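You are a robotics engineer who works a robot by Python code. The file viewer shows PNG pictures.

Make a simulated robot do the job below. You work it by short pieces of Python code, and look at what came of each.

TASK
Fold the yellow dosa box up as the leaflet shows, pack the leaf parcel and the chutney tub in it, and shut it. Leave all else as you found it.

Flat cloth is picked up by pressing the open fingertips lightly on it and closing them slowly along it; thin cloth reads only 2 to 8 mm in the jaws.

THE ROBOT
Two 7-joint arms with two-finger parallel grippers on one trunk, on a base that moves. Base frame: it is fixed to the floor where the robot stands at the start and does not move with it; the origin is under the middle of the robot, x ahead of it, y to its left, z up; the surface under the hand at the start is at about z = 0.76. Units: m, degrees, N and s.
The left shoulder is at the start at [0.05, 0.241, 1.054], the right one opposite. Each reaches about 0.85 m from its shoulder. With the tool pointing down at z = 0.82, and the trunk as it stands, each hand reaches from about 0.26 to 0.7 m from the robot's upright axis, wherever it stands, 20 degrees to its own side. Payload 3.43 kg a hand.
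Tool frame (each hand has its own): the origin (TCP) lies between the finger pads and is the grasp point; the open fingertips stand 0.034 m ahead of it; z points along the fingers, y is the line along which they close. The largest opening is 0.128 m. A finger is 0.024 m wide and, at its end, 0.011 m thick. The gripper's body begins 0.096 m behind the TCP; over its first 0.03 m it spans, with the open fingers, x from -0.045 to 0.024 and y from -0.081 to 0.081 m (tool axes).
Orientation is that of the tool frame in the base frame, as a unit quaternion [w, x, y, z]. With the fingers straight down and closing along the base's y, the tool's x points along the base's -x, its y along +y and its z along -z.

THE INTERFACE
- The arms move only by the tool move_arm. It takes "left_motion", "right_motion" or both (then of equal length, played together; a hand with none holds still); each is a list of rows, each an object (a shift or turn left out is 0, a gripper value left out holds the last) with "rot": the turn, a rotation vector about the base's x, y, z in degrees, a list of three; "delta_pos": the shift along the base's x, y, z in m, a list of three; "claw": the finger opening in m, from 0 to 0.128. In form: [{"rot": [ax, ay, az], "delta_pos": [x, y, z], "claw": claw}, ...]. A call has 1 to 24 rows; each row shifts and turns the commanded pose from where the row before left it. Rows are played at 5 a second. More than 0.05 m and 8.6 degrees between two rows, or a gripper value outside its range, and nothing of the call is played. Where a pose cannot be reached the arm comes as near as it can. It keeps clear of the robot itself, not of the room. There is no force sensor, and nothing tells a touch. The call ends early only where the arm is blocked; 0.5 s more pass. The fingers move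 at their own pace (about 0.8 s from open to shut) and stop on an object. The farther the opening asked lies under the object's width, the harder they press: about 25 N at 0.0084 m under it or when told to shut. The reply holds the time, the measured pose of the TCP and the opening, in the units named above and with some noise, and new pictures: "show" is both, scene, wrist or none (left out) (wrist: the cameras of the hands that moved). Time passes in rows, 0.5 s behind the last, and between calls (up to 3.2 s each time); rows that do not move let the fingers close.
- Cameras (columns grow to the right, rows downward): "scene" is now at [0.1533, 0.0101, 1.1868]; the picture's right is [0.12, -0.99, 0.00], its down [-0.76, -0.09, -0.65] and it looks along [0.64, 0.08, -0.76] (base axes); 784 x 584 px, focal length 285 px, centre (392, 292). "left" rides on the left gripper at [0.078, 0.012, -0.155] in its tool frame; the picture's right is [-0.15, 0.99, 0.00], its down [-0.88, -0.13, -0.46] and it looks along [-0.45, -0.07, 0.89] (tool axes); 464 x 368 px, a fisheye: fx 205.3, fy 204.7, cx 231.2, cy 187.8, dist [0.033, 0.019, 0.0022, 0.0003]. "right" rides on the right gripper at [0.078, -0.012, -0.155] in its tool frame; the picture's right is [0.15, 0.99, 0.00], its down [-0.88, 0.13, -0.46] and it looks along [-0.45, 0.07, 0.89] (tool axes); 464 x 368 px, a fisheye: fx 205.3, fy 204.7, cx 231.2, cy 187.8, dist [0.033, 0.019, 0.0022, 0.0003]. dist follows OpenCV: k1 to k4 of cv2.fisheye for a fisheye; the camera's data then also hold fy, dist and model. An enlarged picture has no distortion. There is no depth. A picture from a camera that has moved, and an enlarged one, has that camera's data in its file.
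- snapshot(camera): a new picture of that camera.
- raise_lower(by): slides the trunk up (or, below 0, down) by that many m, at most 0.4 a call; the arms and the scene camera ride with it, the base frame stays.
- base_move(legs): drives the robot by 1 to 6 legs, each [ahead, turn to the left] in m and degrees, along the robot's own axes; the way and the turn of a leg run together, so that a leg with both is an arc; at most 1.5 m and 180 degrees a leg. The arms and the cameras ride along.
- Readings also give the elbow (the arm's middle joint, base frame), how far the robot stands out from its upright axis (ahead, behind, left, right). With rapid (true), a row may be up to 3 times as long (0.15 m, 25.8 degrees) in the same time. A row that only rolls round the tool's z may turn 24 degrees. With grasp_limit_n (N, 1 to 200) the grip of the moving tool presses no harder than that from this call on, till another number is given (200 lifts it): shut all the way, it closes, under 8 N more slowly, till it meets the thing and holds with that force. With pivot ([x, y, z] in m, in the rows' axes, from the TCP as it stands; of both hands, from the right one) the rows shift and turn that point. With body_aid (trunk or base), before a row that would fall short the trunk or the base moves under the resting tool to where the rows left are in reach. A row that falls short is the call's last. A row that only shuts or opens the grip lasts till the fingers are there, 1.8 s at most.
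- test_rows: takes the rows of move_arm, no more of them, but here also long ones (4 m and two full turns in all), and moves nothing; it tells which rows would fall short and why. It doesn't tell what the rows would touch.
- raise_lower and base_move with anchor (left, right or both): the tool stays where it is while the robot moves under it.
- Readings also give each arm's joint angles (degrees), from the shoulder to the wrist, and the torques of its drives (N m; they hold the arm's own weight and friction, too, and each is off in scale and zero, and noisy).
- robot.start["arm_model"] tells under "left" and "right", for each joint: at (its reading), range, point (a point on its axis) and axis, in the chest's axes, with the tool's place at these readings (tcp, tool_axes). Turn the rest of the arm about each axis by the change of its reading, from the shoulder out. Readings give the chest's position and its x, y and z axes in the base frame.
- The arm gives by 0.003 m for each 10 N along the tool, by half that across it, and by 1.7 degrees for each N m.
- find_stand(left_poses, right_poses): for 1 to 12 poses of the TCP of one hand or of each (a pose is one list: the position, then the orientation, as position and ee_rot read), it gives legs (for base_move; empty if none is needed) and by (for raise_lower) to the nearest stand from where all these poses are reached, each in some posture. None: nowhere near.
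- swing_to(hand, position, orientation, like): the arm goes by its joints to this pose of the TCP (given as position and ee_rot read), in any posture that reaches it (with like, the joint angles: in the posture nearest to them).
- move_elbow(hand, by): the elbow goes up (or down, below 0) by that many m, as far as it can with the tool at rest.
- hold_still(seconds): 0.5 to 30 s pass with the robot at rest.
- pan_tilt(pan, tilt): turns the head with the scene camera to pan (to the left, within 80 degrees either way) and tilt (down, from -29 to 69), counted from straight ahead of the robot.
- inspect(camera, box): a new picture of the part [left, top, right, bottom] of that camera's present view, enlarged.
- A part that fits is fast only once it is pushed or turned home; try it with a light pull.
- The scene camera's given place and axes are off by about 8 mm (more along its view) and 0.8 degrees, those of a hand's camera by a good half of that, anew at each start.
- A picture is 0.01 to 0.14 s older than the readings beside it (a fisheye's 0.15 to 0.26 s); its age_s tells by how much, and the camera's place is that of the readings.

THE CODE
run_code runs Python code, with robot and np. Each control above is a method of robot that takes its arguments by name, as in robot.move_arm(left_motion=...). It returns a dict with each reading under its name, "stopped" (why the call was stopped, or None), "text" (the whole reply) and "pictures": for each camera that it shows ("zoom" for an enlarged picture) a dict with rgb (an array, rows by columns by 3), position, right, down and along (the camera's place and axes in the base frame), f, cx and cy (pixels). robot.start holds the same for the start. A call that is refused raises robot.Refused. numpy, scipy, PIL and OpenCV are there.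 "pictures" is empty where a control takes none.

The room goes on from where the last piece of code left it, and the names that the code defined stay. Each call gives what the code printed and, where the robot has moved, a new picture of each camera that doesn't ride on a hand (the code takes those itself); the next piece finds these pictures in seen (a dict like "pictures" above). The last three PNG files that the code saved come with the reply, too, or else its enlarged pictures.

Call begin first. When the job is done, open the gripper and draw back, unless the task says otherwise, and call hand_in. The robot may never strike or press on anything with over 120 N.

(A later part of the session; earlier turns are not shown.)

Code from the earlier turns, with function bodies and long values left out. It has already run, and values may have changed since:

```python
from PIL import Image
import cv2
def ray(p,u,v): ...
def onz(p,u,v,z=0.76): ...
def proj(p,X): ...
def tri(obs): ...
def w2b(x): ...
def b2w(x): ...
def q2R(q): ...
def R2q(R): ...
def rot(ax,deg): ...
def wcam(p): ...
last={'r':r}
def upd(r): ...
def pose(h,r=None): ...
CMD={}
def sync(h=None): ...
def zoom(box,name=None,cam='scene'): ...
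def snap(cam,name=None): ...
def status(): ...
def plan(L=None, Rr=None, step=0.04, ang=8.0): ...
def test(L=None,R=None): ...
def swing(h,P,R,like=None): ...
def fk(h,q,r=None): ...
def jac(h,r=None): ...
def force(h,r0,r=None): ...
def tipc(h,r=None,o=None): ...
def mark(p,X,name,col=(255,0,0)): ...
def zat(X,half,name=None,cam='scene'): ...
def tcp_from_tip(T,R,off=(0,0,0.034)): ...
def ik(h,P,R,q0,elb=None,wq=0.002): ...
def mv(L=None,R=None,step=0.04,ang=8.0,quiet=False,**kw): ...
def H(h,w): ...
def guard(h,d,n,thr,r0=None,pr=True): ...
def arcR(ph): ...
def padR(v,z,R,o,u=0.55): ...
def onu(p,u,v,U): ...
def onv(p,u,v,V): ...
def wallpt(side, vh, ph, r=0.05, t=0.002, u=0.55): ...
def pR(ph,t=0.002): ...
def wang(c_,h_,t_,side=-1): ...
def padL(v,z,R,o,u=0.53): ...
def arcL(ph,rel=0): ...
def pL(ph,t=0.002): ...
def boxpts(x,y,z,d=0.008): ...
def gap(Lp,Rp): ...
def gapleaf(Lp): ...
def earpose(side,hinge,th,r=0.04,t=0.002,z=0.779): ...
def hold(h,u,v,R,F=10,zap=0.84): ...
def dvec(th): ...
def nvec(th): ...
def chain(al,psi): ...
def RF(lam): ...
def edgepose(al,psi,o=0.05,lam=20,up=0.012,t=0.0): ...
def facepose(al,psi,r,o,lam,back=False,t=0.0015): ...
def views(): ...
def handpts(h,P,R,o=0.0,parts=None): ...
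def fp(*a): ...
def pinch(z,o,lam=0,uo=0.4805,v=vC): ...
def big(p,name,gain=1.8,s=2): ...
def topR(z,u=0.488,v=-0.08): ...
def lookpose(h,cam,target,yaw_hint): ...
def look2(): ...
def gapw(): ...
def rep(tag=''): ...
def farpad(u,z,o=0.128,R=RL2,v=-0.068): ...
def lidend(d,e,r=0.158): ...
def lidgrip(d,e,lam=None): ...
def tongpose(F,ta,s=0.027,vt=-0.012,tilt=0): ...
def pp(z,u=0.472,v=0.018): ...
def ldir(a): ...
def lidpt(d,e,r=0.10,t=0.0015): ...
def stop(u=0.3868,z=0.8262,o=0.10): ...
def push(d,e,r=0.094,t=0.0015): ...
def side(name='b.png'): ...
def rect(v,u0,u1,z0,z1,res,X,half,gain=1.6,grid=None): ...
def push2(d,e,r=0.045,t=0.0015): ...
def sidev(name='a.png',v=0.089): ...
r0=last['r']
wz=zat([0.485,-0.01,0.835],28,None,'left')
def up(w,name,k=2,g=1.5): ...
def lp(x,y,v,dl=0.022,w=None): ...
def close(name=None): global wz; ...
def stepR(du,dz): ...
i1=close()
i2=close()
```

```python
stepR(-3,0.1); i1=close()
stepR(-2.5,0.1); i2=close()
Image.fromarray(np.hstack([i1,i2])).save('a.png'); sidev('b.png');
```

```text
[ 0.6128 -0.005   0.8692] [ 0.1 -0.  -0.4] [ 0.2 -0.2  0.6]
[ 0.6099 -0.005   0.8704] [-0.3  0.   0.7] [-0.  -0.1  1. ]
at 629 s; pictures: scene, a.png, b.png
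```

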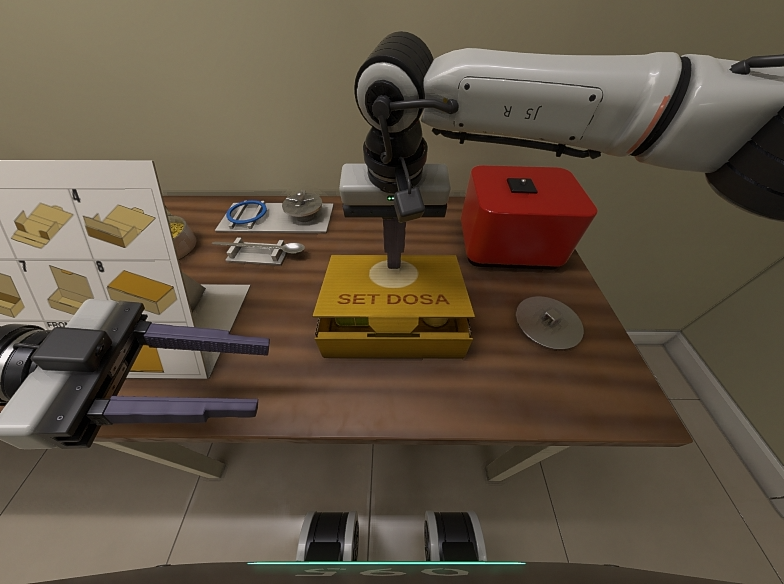

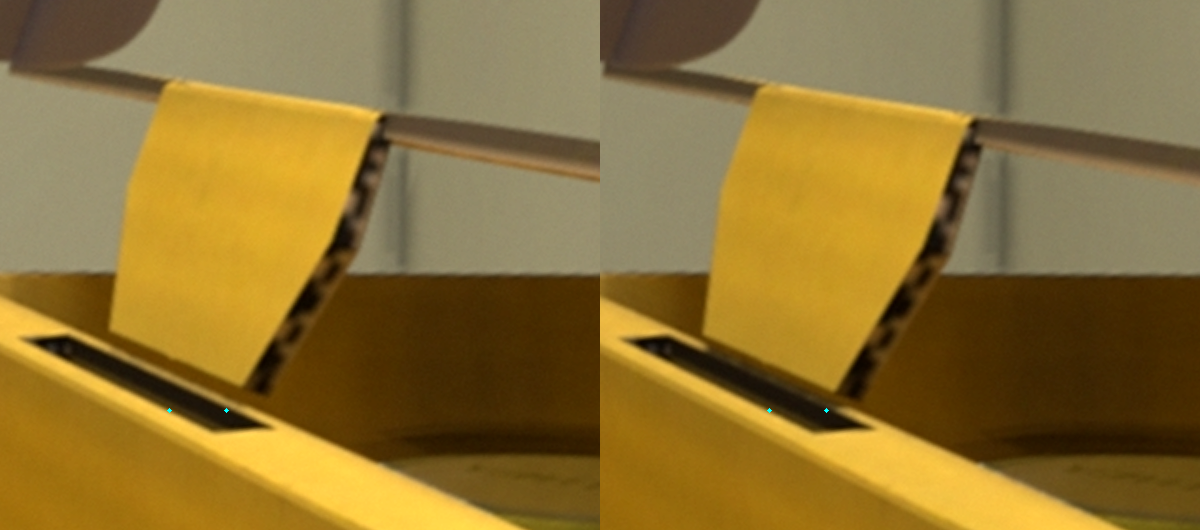

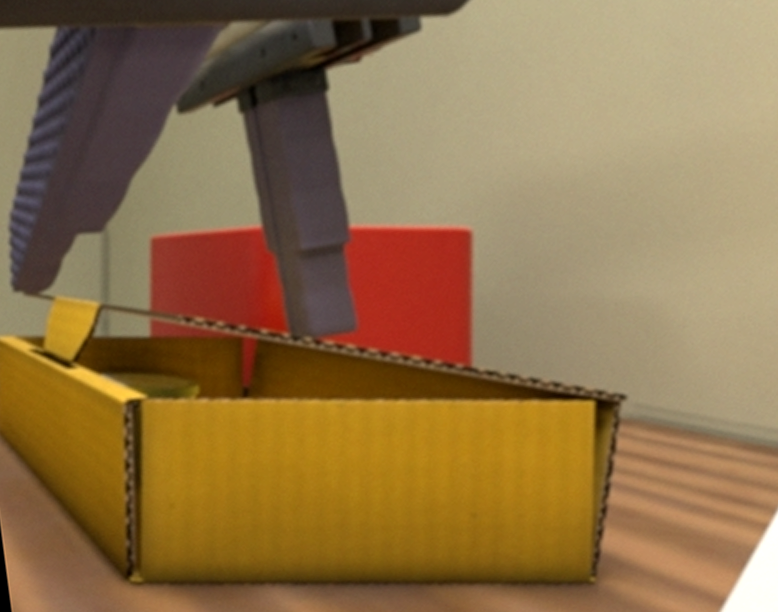

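```python
stepR(-1.2,-0.5); i1=close()
stepR(-1.5,-0.4); i2=close()
Image.fromarray(np.hstack([i1,i2])).save('a.png'); sidev('b.png');
cs=zat([0.478,0,0.83],40,'c.png')
```

```text
[ 0.6087 -0.0048  0.8698] [-0.3  0.2  0.6] [ 1.  -0.1  2.9]
[ 0.6088 -0.0061  0.8702] [ 1.3 -1.1  1.4] [ 1.3 -0.1  2.8]
at 630 s; pictures: scene, a.png, b.png, c.png
```

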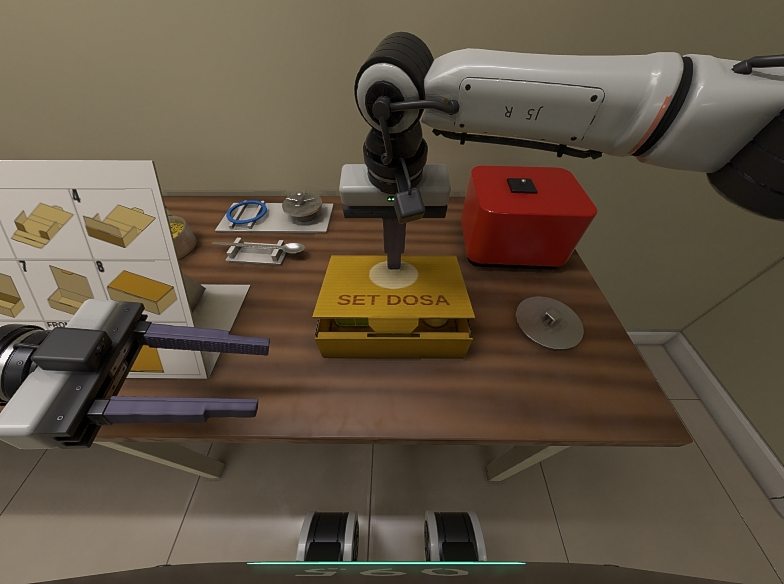

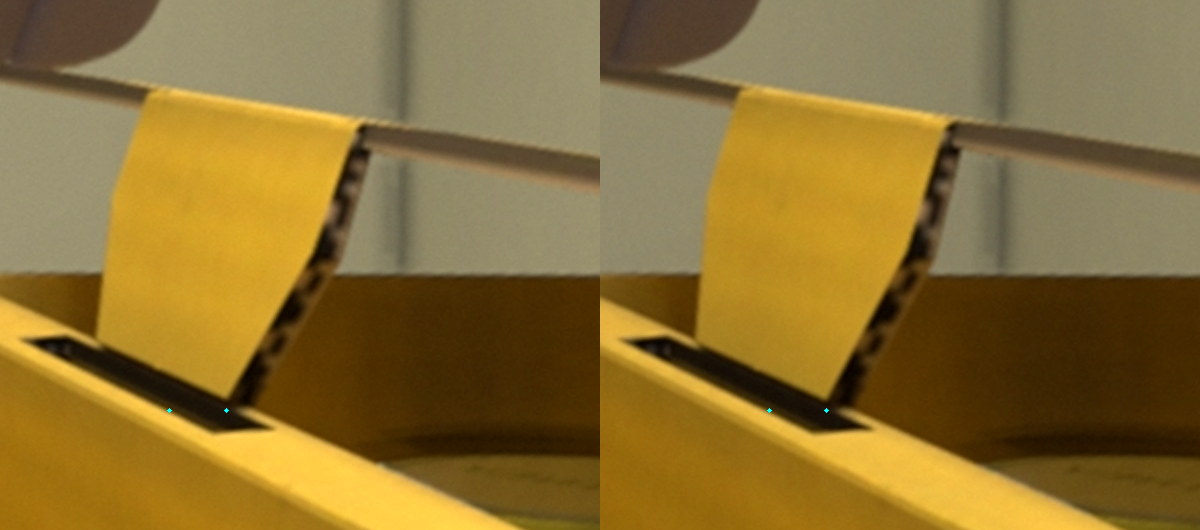

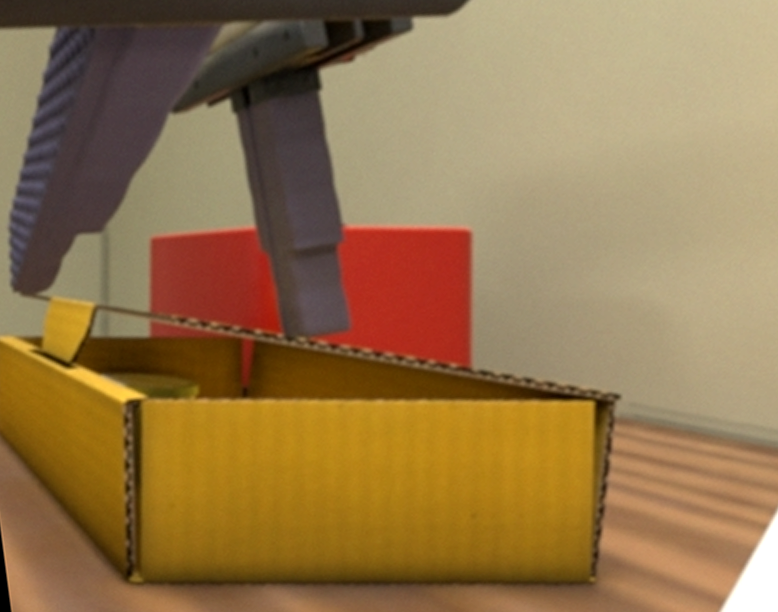

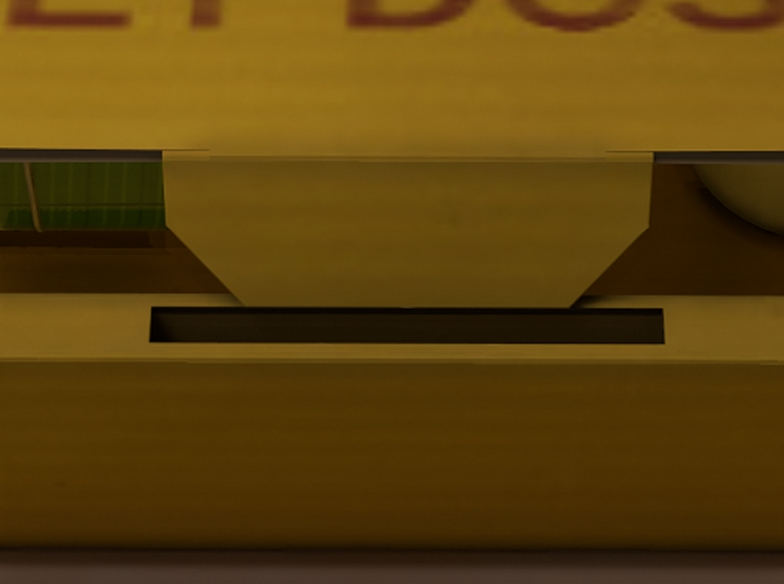

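```python
stepR(-1.5,0.0); i1=close()
stepR(-1.5,0.0); i2=close()
Image.fromarray(np.hstack([i1,i2])).save('a.png'); sidev('b.png');
cs=zat([0.478,0,0.83],40,'c.png')
```

```text
[ 0.6065 -0.0047  0.8696] [0.5 0.3 0.8] [ 1.  -0.1  3.4]
[ 0.6046 -0.0044  0.8696] [0.1 0.6 0.8] [ 1.1 -0.4  5.2]
at 631 s; pictures: scene, a.png, b.png, c.png
```

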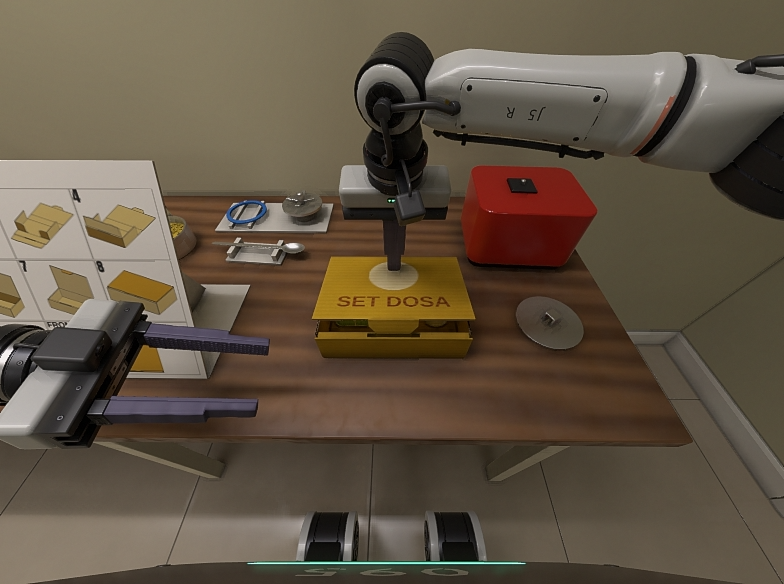

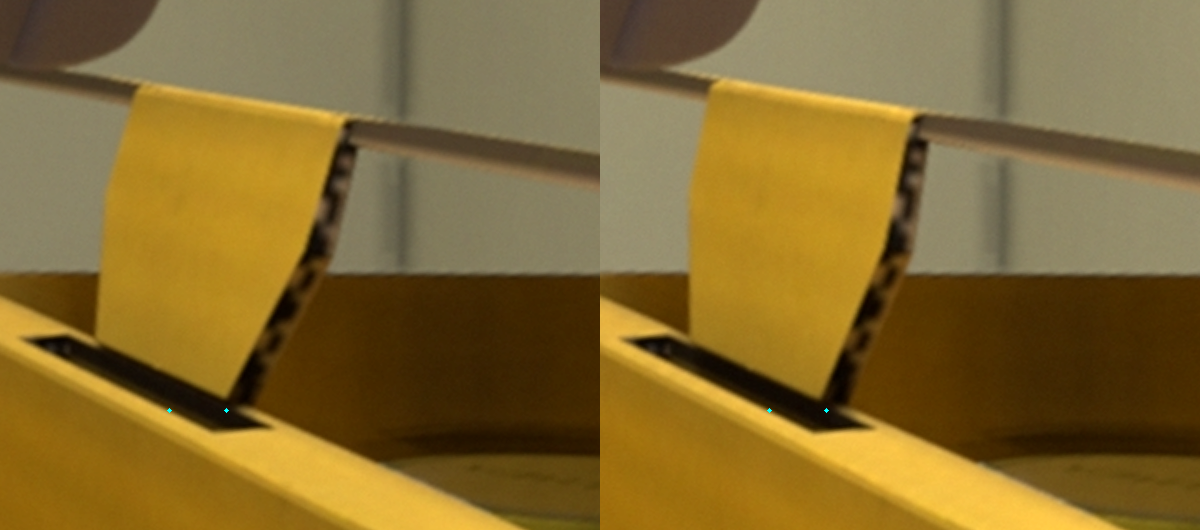

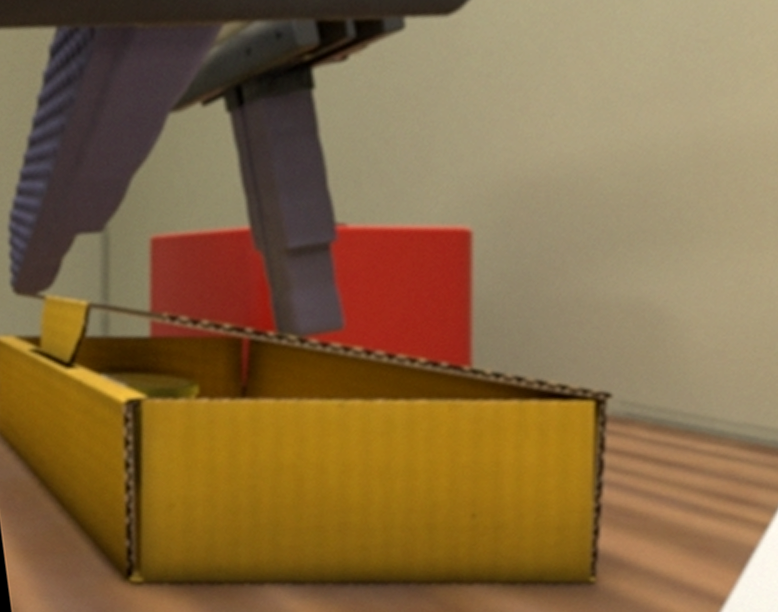

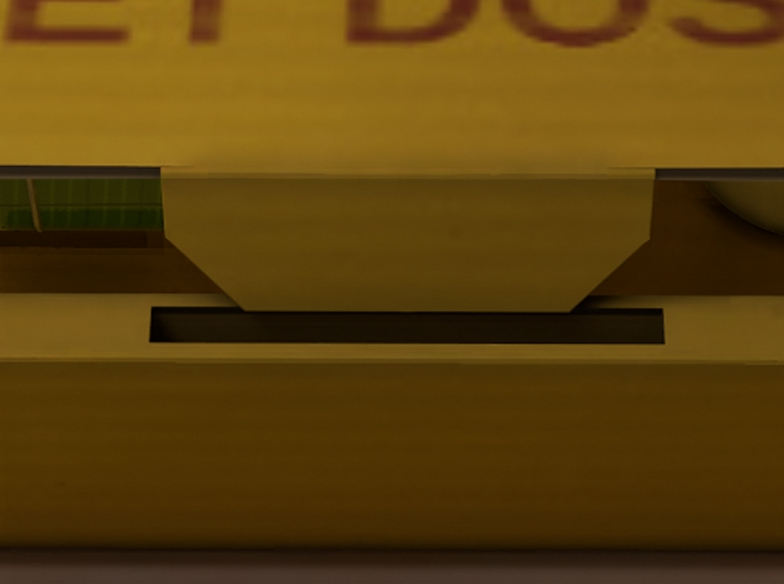

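```python
stepR(-0.5,0.4); i1=close()
stepR(-0.3,0.3); i2=close()
Image.fromarray(np.hstack([i1,i2])).save('a.png'); sidev('b.png');
cs=zat([0.478,0,0.83],40,'c.png')
```

```text
[ 0.6043 -0.0054  0.8698] [ 0.3 -0.4  0.6] [-0.2 -0.2  2. ]
[ 0.6044 -0.0055  0.8698] [ 0.6 -0.5  0.3] [-0.1 -0.1  1.2]
at 632 s; pictures: scene, a.png, b.png, c.png
```

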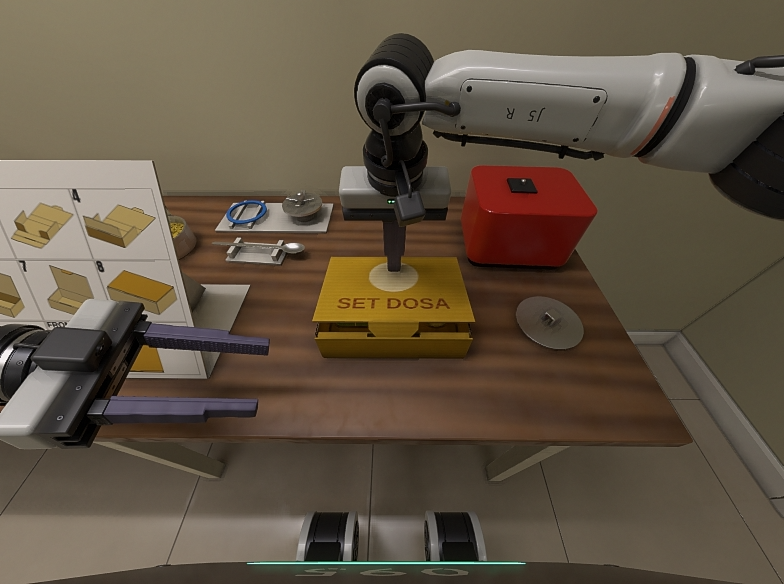

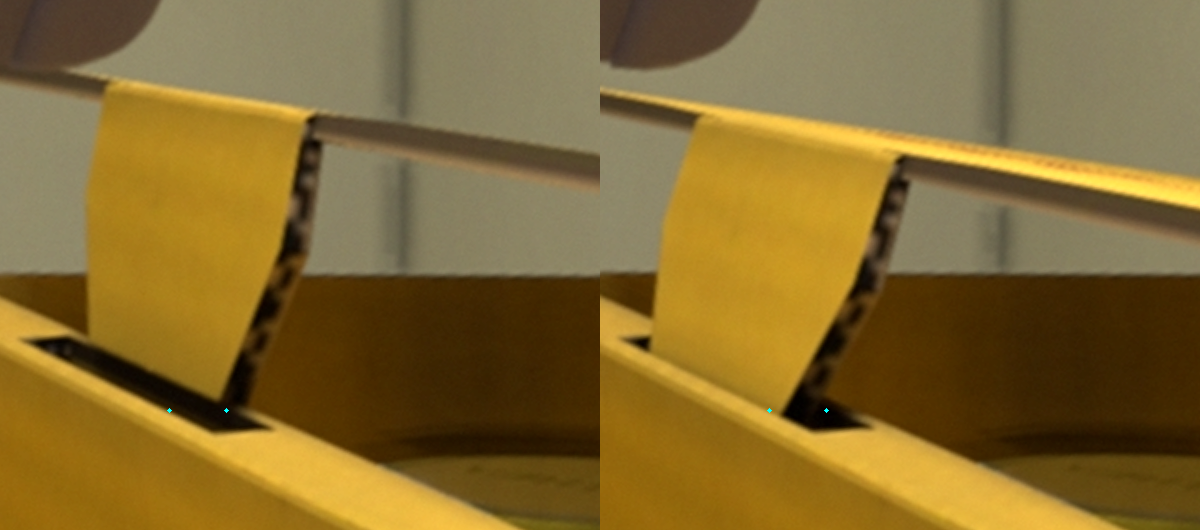

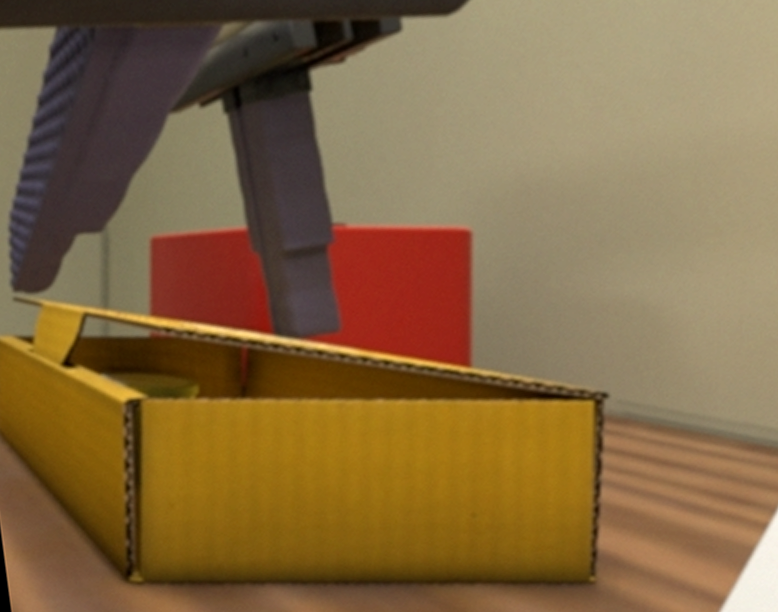

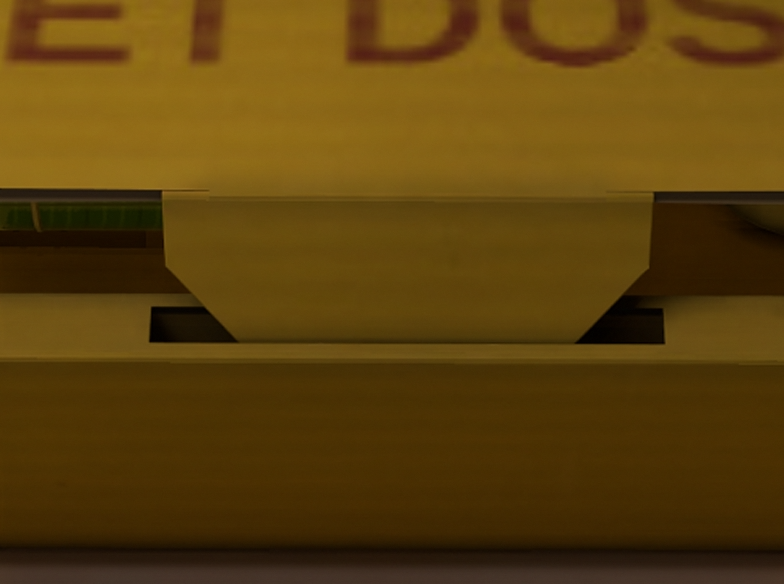

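```python
stepR(-0.3,-1); stepR(-0.4,-1); i1=close()
stepR(-0.4,-1); stepR(-0.4,-1); i2=close()
Image.fromarray(np.hstack([i1,i2])).save('a.png'); sidev('b.png');
cs=zat([0.478,0,0.83],40,'c.png')
```

```text
[ 0.6022 -0.0048  0.8684] [-1.2  0.2 -0.1] [-0.5 -0.3  2.5]
[ 0.6034 -0.006   0.8668] [ 0.4 -1.  -0.7] [-0.4 -0.3  2.2]
[ 0.6037 -0.0043  0.8665] [ 1.   0.7 -0. ] [-0.2 -0.3  2.7]
[ 0.6037 -0.0043  0.8665] [1.4 0.7 1. ] [-0.7 -0.5  3.9]
at 634 s; pictures: scene, a.png, b.png, c.png
```

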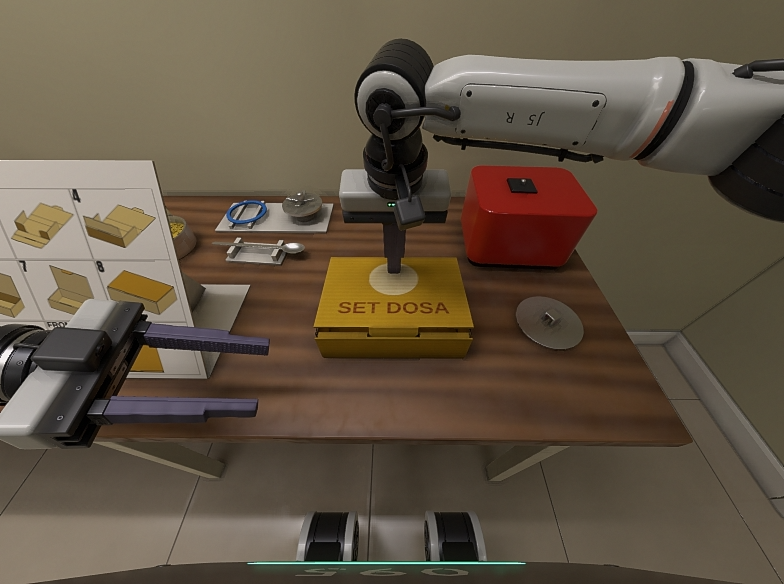

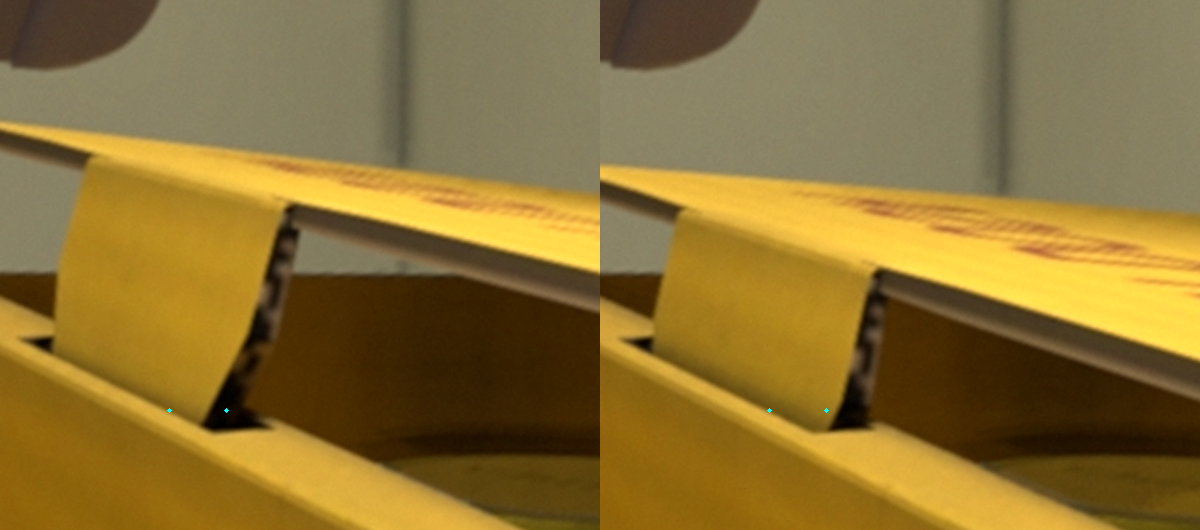

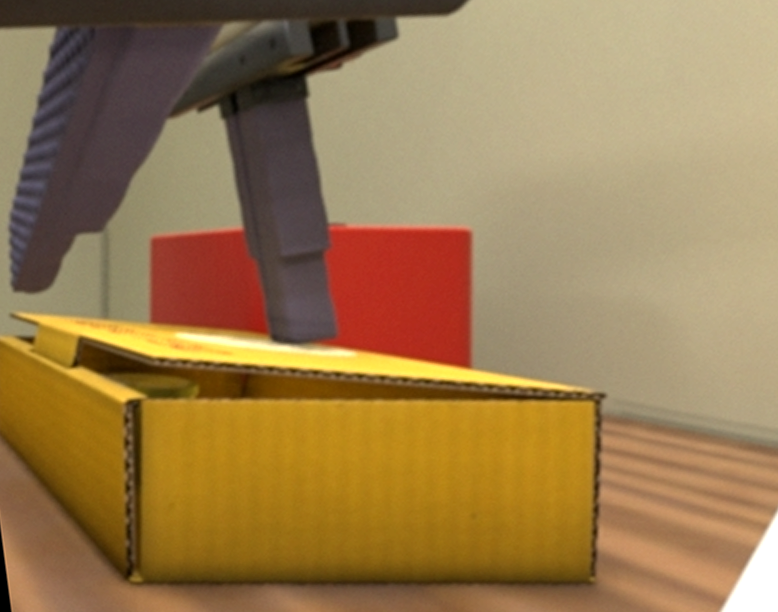

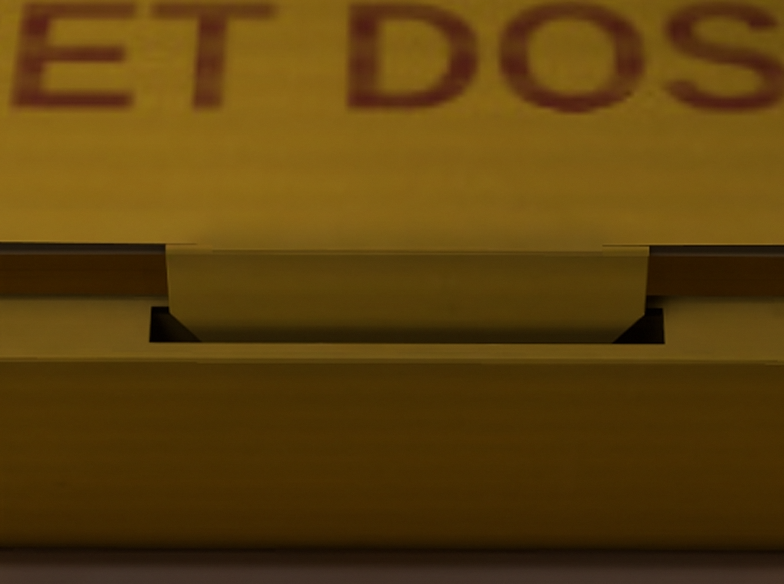

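```python
stepR(-0.3,-1); stepR(-0.3,-1); i1=close()
for k in range(7):
    stepR(-0.2 if k<2 else 0,-1)
    if force('right',r0)[2]>12: break
i2=close()
Image.fromarray(np.hstack([i1,i2])).save('a.png'); sidev('b.png');
cs=zat([0.478,0,0.83],40,'c.png')
```

```text
[ 0.6024 -0.0037  0.8654] [0.4 1.3 0.9] [-1.  -0.9  6.1]
[ 0.6024 -0.0037  0.8654] [0.7 1.3 1.9] [-0.3 -0.5  5. ]
[ 0.6005 -0.0048  0.864 ] [-0.9  0.2  1.5] [-3.1 -1.1  7.7]
[ 0.6004 -0.0047  0.8638] [-0.8  0.3  2.3] [-2.9 -1.2  7.3]
[ 0.6001 -0.0047  0.8635] [-1.1  0.3  3. ] [-3.1 -1.6  9.3]
[ 0.6    -0.0047  0.8635] [-1.3  0.3  4. ] [-3.4 -2.2 12.1]
at 636 s; pictures: scene, a.png, b.png, c.png
```

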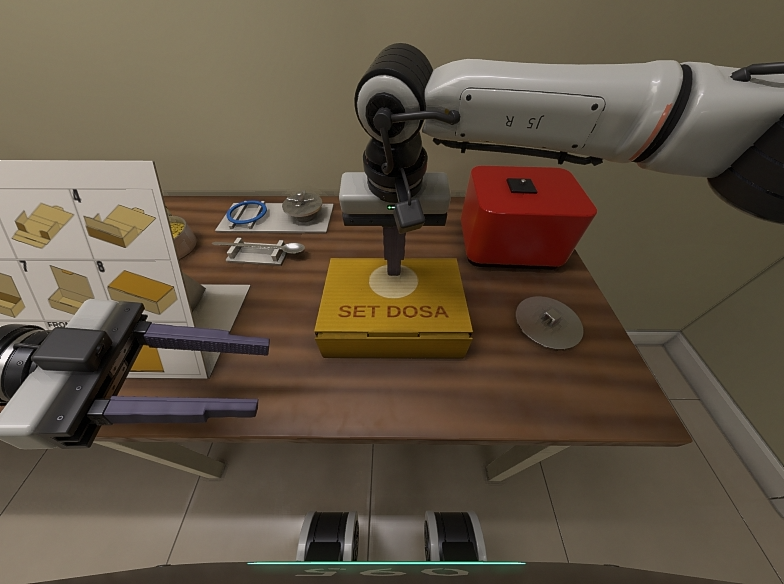

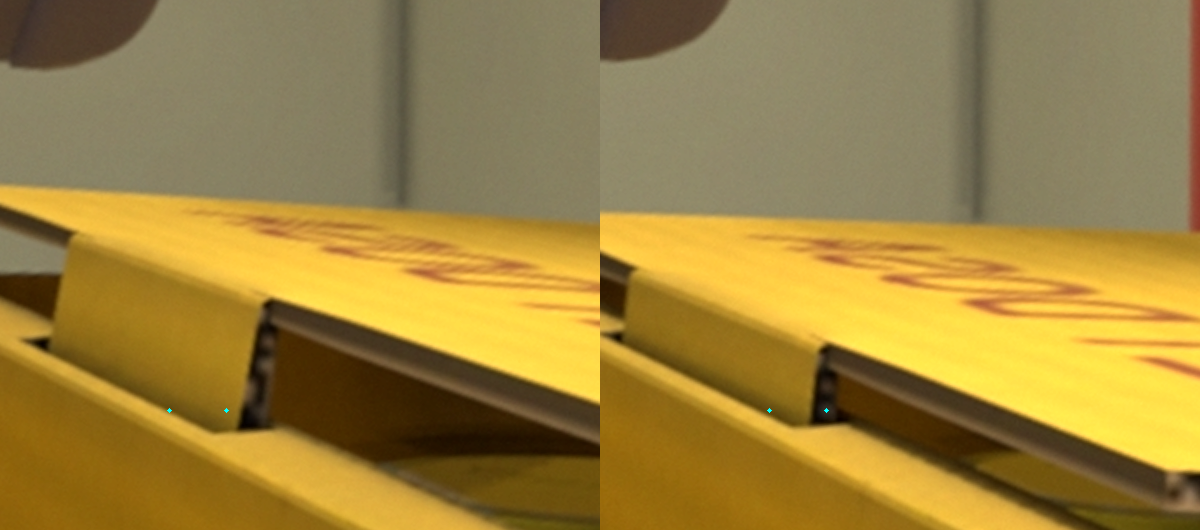

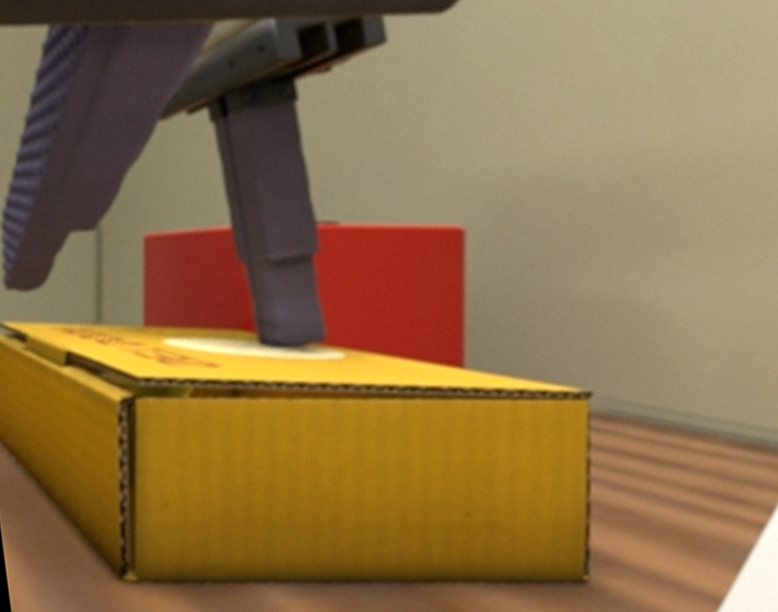

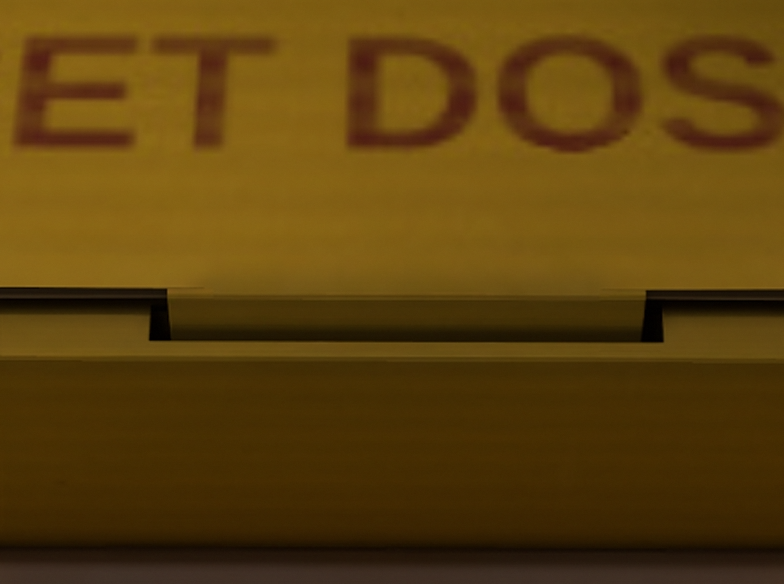

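```python
ims=[]
for k in range(7):
    stepR(0,-1)
    if k==1: ims.append(close())
    if force('right',r0)[2]>23: break
ims.append(close())
Image.fromarray(np.hstack(ims)).save('a.png'); sidev('b.png');
cs=zat([0.478,0,0.83],40,'c.png')
```

```text
[ 0.6001 -0.0046  0.8641] [-1.1  0.4  5.6] [-3.8 -2.4 13.9]
[ 0.6001 -0.0046  0.8641] [-1.1  0.4  6.6] [-3.9 -2.6 15.7]
[ 0.6001 -0.0046  0.864 ] [-1.1  0.4  7.5] [-4.2 -2.8 17.5]
[ 0.6002 -0.0046  0.8639] [-1.   0.4  8.4] [-4.4 -3.1 19.2]
[ 0.5999 -0.0042  0.8641] [-1.3  0.8  9.6] [-4.2 -2.9 18.8]
[ 0.5993 -0.0056  0.8622] [-1.9 -0.6  8.7] [-4.  -2.9 19.4]
[ 0.5993 -0.0055  0.8621] [-1.9 -0.5  9.6] [-4.5 -3.1 21. ]
at 639 s; pictures: scene, a.png, b.png, c.png
```

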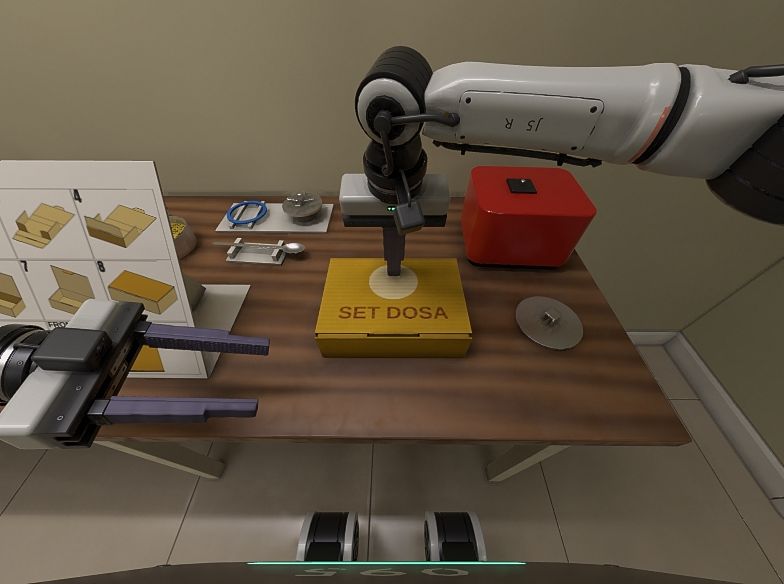

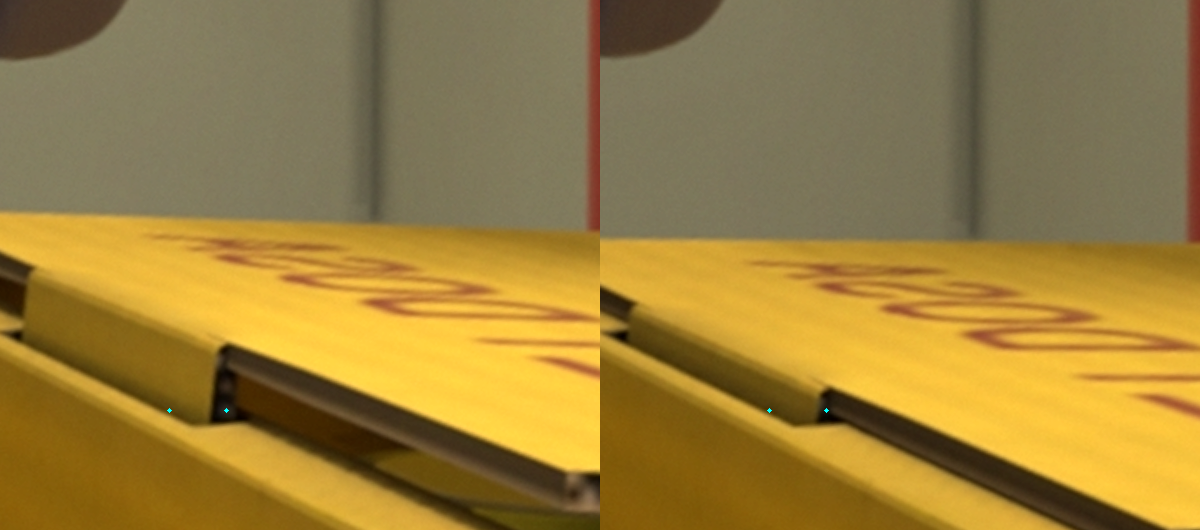

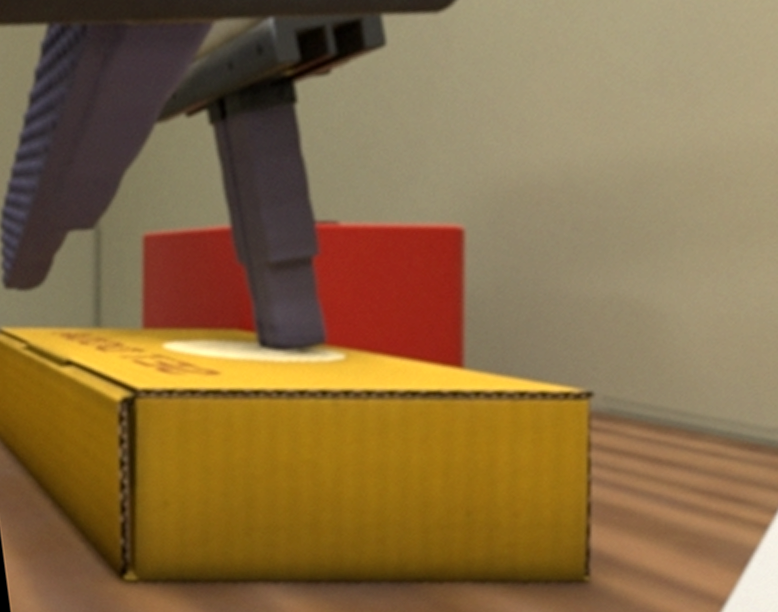

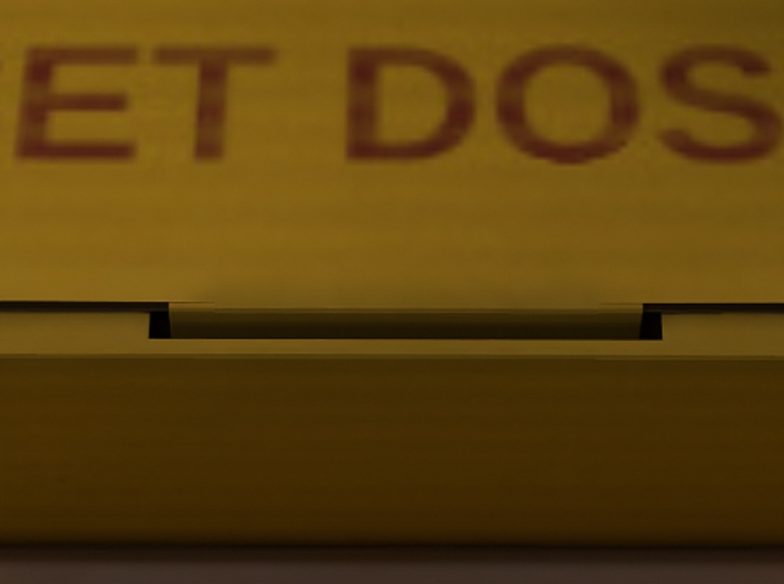

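```python
for k in range(4): stepR(0,-1)
i1=close()
for k in range(6): stepR(-0.2,2.5)
stepR(0,8)
i2=close()
Image.fromarray(np.hstack([i1,i2])).save('a.png'); sidev('b.png');
cs=zat([0.478,0,0.83],40,'c.png')
```

```text
[ 0.5993 -0.0055  0.8621] [-1.9 -0.5 10.6] [-4.9 -3.6 22.8]
[ 0.5993 -0.0055  0.8621] [-1.9 -0.5 11.6] [-5.4 -4.  26.5]
[ 0.5994 -0.0055  0.8621] [-1.8 -0.5 12.6] [-4.4 -3.6 25.5]
[ 0.5994 -0.0055  0.862 ] [-1.8 -0.5 13.5] [-5.8 -4.5 29.9]
[ 0.5995 -0.0055  0.8621] [-1.5 -0.5 11.1] [-3.5 -1.6 22.7]
[ 0.5995 -0.0055  0.8621] [-1.3 -0.5  8.6] [-3.  -0.8 18.8]
[ 0.5995 -0.0055  0.8622] [-1.1 -0.5  6.2] [-0.8 -0.2 13.4]
[ 0.5995 -0.0055  0.8623] [-0.9 -0.5  3.8] [-0.   0.5  9.6]
[ 0.5995 -0.0055  0.8624] [-0.7 -0.5  1.4] [0.4 1.  5.8]
[ 0.5995 -0.0055  0.8625] [-0.5 -0.5 -1. ] [0.8 1.5 2.4]
[ 0.5996 -0.005   0.8706] [-0.5 -0.  -0.9] [ 0.1  0.1 -0.3]
at 645 s; pictures: scene, a.png, b.png, c.png
```

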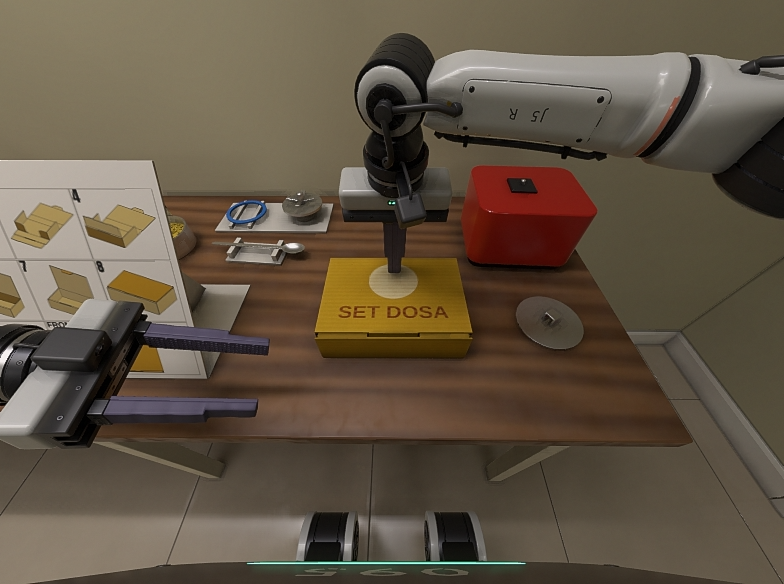

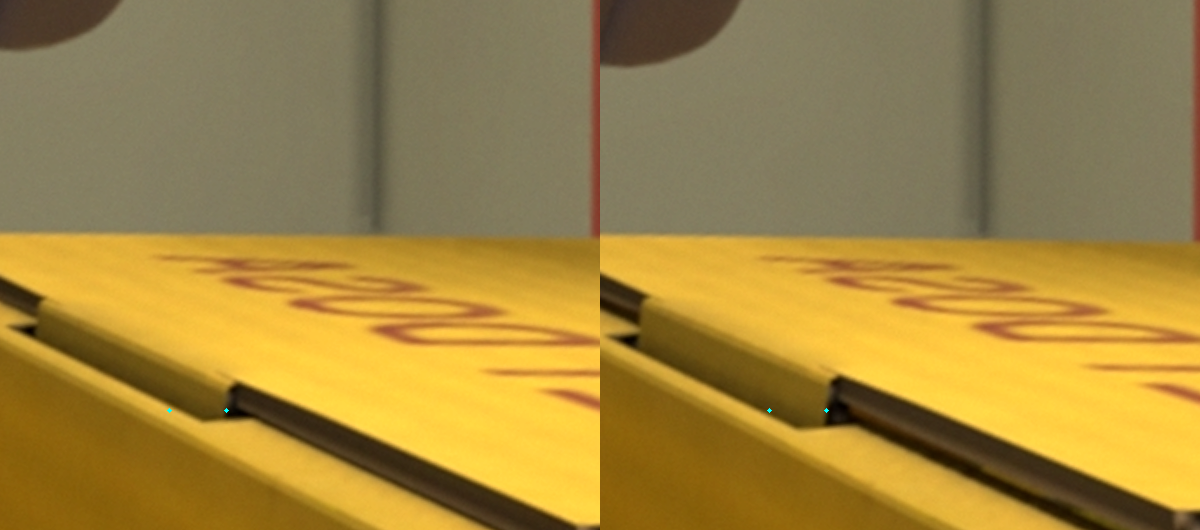

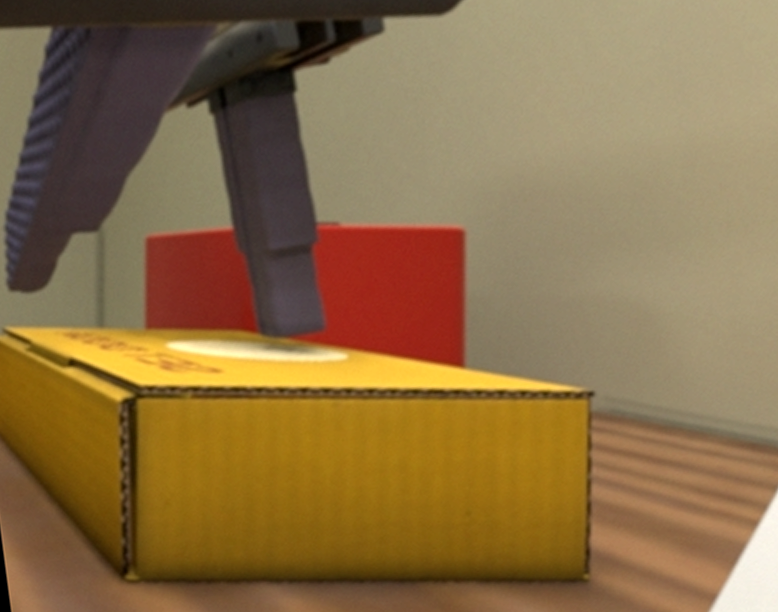

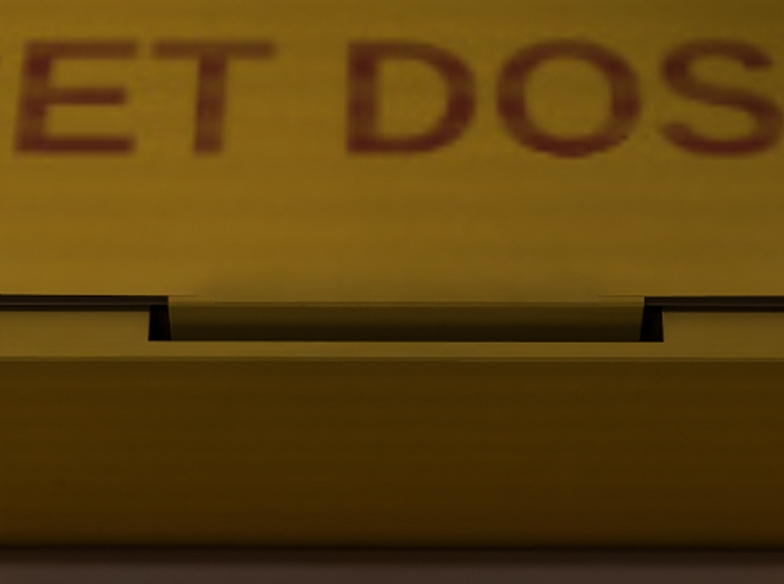

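```python
P=CMD['right'][0].copy()
mv(R=[(P+[0,0,0.006],None),([0.503,-0.005,P[2]+0.006],None),([0.503,-0.005,0.868],None)],quiet=True)
r0=last['r']; i0=close()
for k in range(14):
    stepR(0.3 if k>3 else 0,-1.2)
    if force('right',r0)[2]>21: break
i1=close(); n=k
for k in range(5): stepR(-0.3*max(n-3,0)/5,2.5)
stepR(0,8)
i2=close()
Image.fromarray(np.hstack([i0,i1,i2])).save('a.png'); sidev('b.png');
cs=zat([0.478,0,0.83],40,'c.png')
```

```text
[ 0.503  -0.0046  0.865 ] [-0.   0.4 -1.8] [-0.6 -0.4  0.6]
[ 0.5033 -0.0055  0.8642] [ 0.3 -0.5 -1.4] [-0.4 -0.5  1.6]
[ 0.502  -0.0048  0.8635] [-1.   0.2 -0.9] [-0.9 -0.3  1. ]
[ 0.5019 -0.0052  0.8631] [-1.1 -0.2 -0.1] [-0.5  1.   1.7]
[ 0.5019 -0.0052  0.863 ] [-1.4 -0.2  1. ] [-3.  -0.6  5.9]
[ 0.502  -0.0052  0.863 ] [-1.6 -0.2  2.2] [-3.3 -0.9  7.9]
[ 0.5029 -0.005   0.862 ] [-1.   0.   2.4] [-3.6 -1.3  9.9]
[ 0.5029 -0.005   0.8619] [-1.3  0.   3.5] [-3.9 -1.6 12.4]
[ 0.5029 -0.005   0.8619] [-1.6  0.   4.7] [-5.8 -2.3 16.4]
[ 0.503  -0.0049  0.8618] [-1.8  0.1  5.8] [-6.4 -2.6 19.1]
[ 0.503  -0.0049  0.8617] [-2.1  0.1  6.9] [-6.5 -3.  20.6]
[ 0.503  -0.0049  0.8616] [-2.4  0.1  8. ] [-6.7 -3.3 22.9]
[ 0.5031 -0.005   0.8617] [-1.8  0.   5.6] [-5.  -2.3 16.7]
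[ 0.5031 -0.0049  0.8617] [-1.3  0.1  3.1] [-4.5 -1.1 12.1]
[ 0.5031 -0.0049  0.8619] [-0.9  0.1  0.8] [-2.1 -0.2  5.6]
[ 0.5031 -0.0049  0.862 ] [-0.4  0.1 -1.6] [-1.4  0.5  1.1]
[ 0.5033 -0.0051  0.8636] [ 0.3 -0.1 -2.5] [-0.2  0.1 -0.2]
[ 0.5035 -0.0046  0.8731] [ 0.5  0.4 -1. ] [-0.1  0.2 -0.6]
at 656 s; pictures: scene, a.png, b.png, c.png
```

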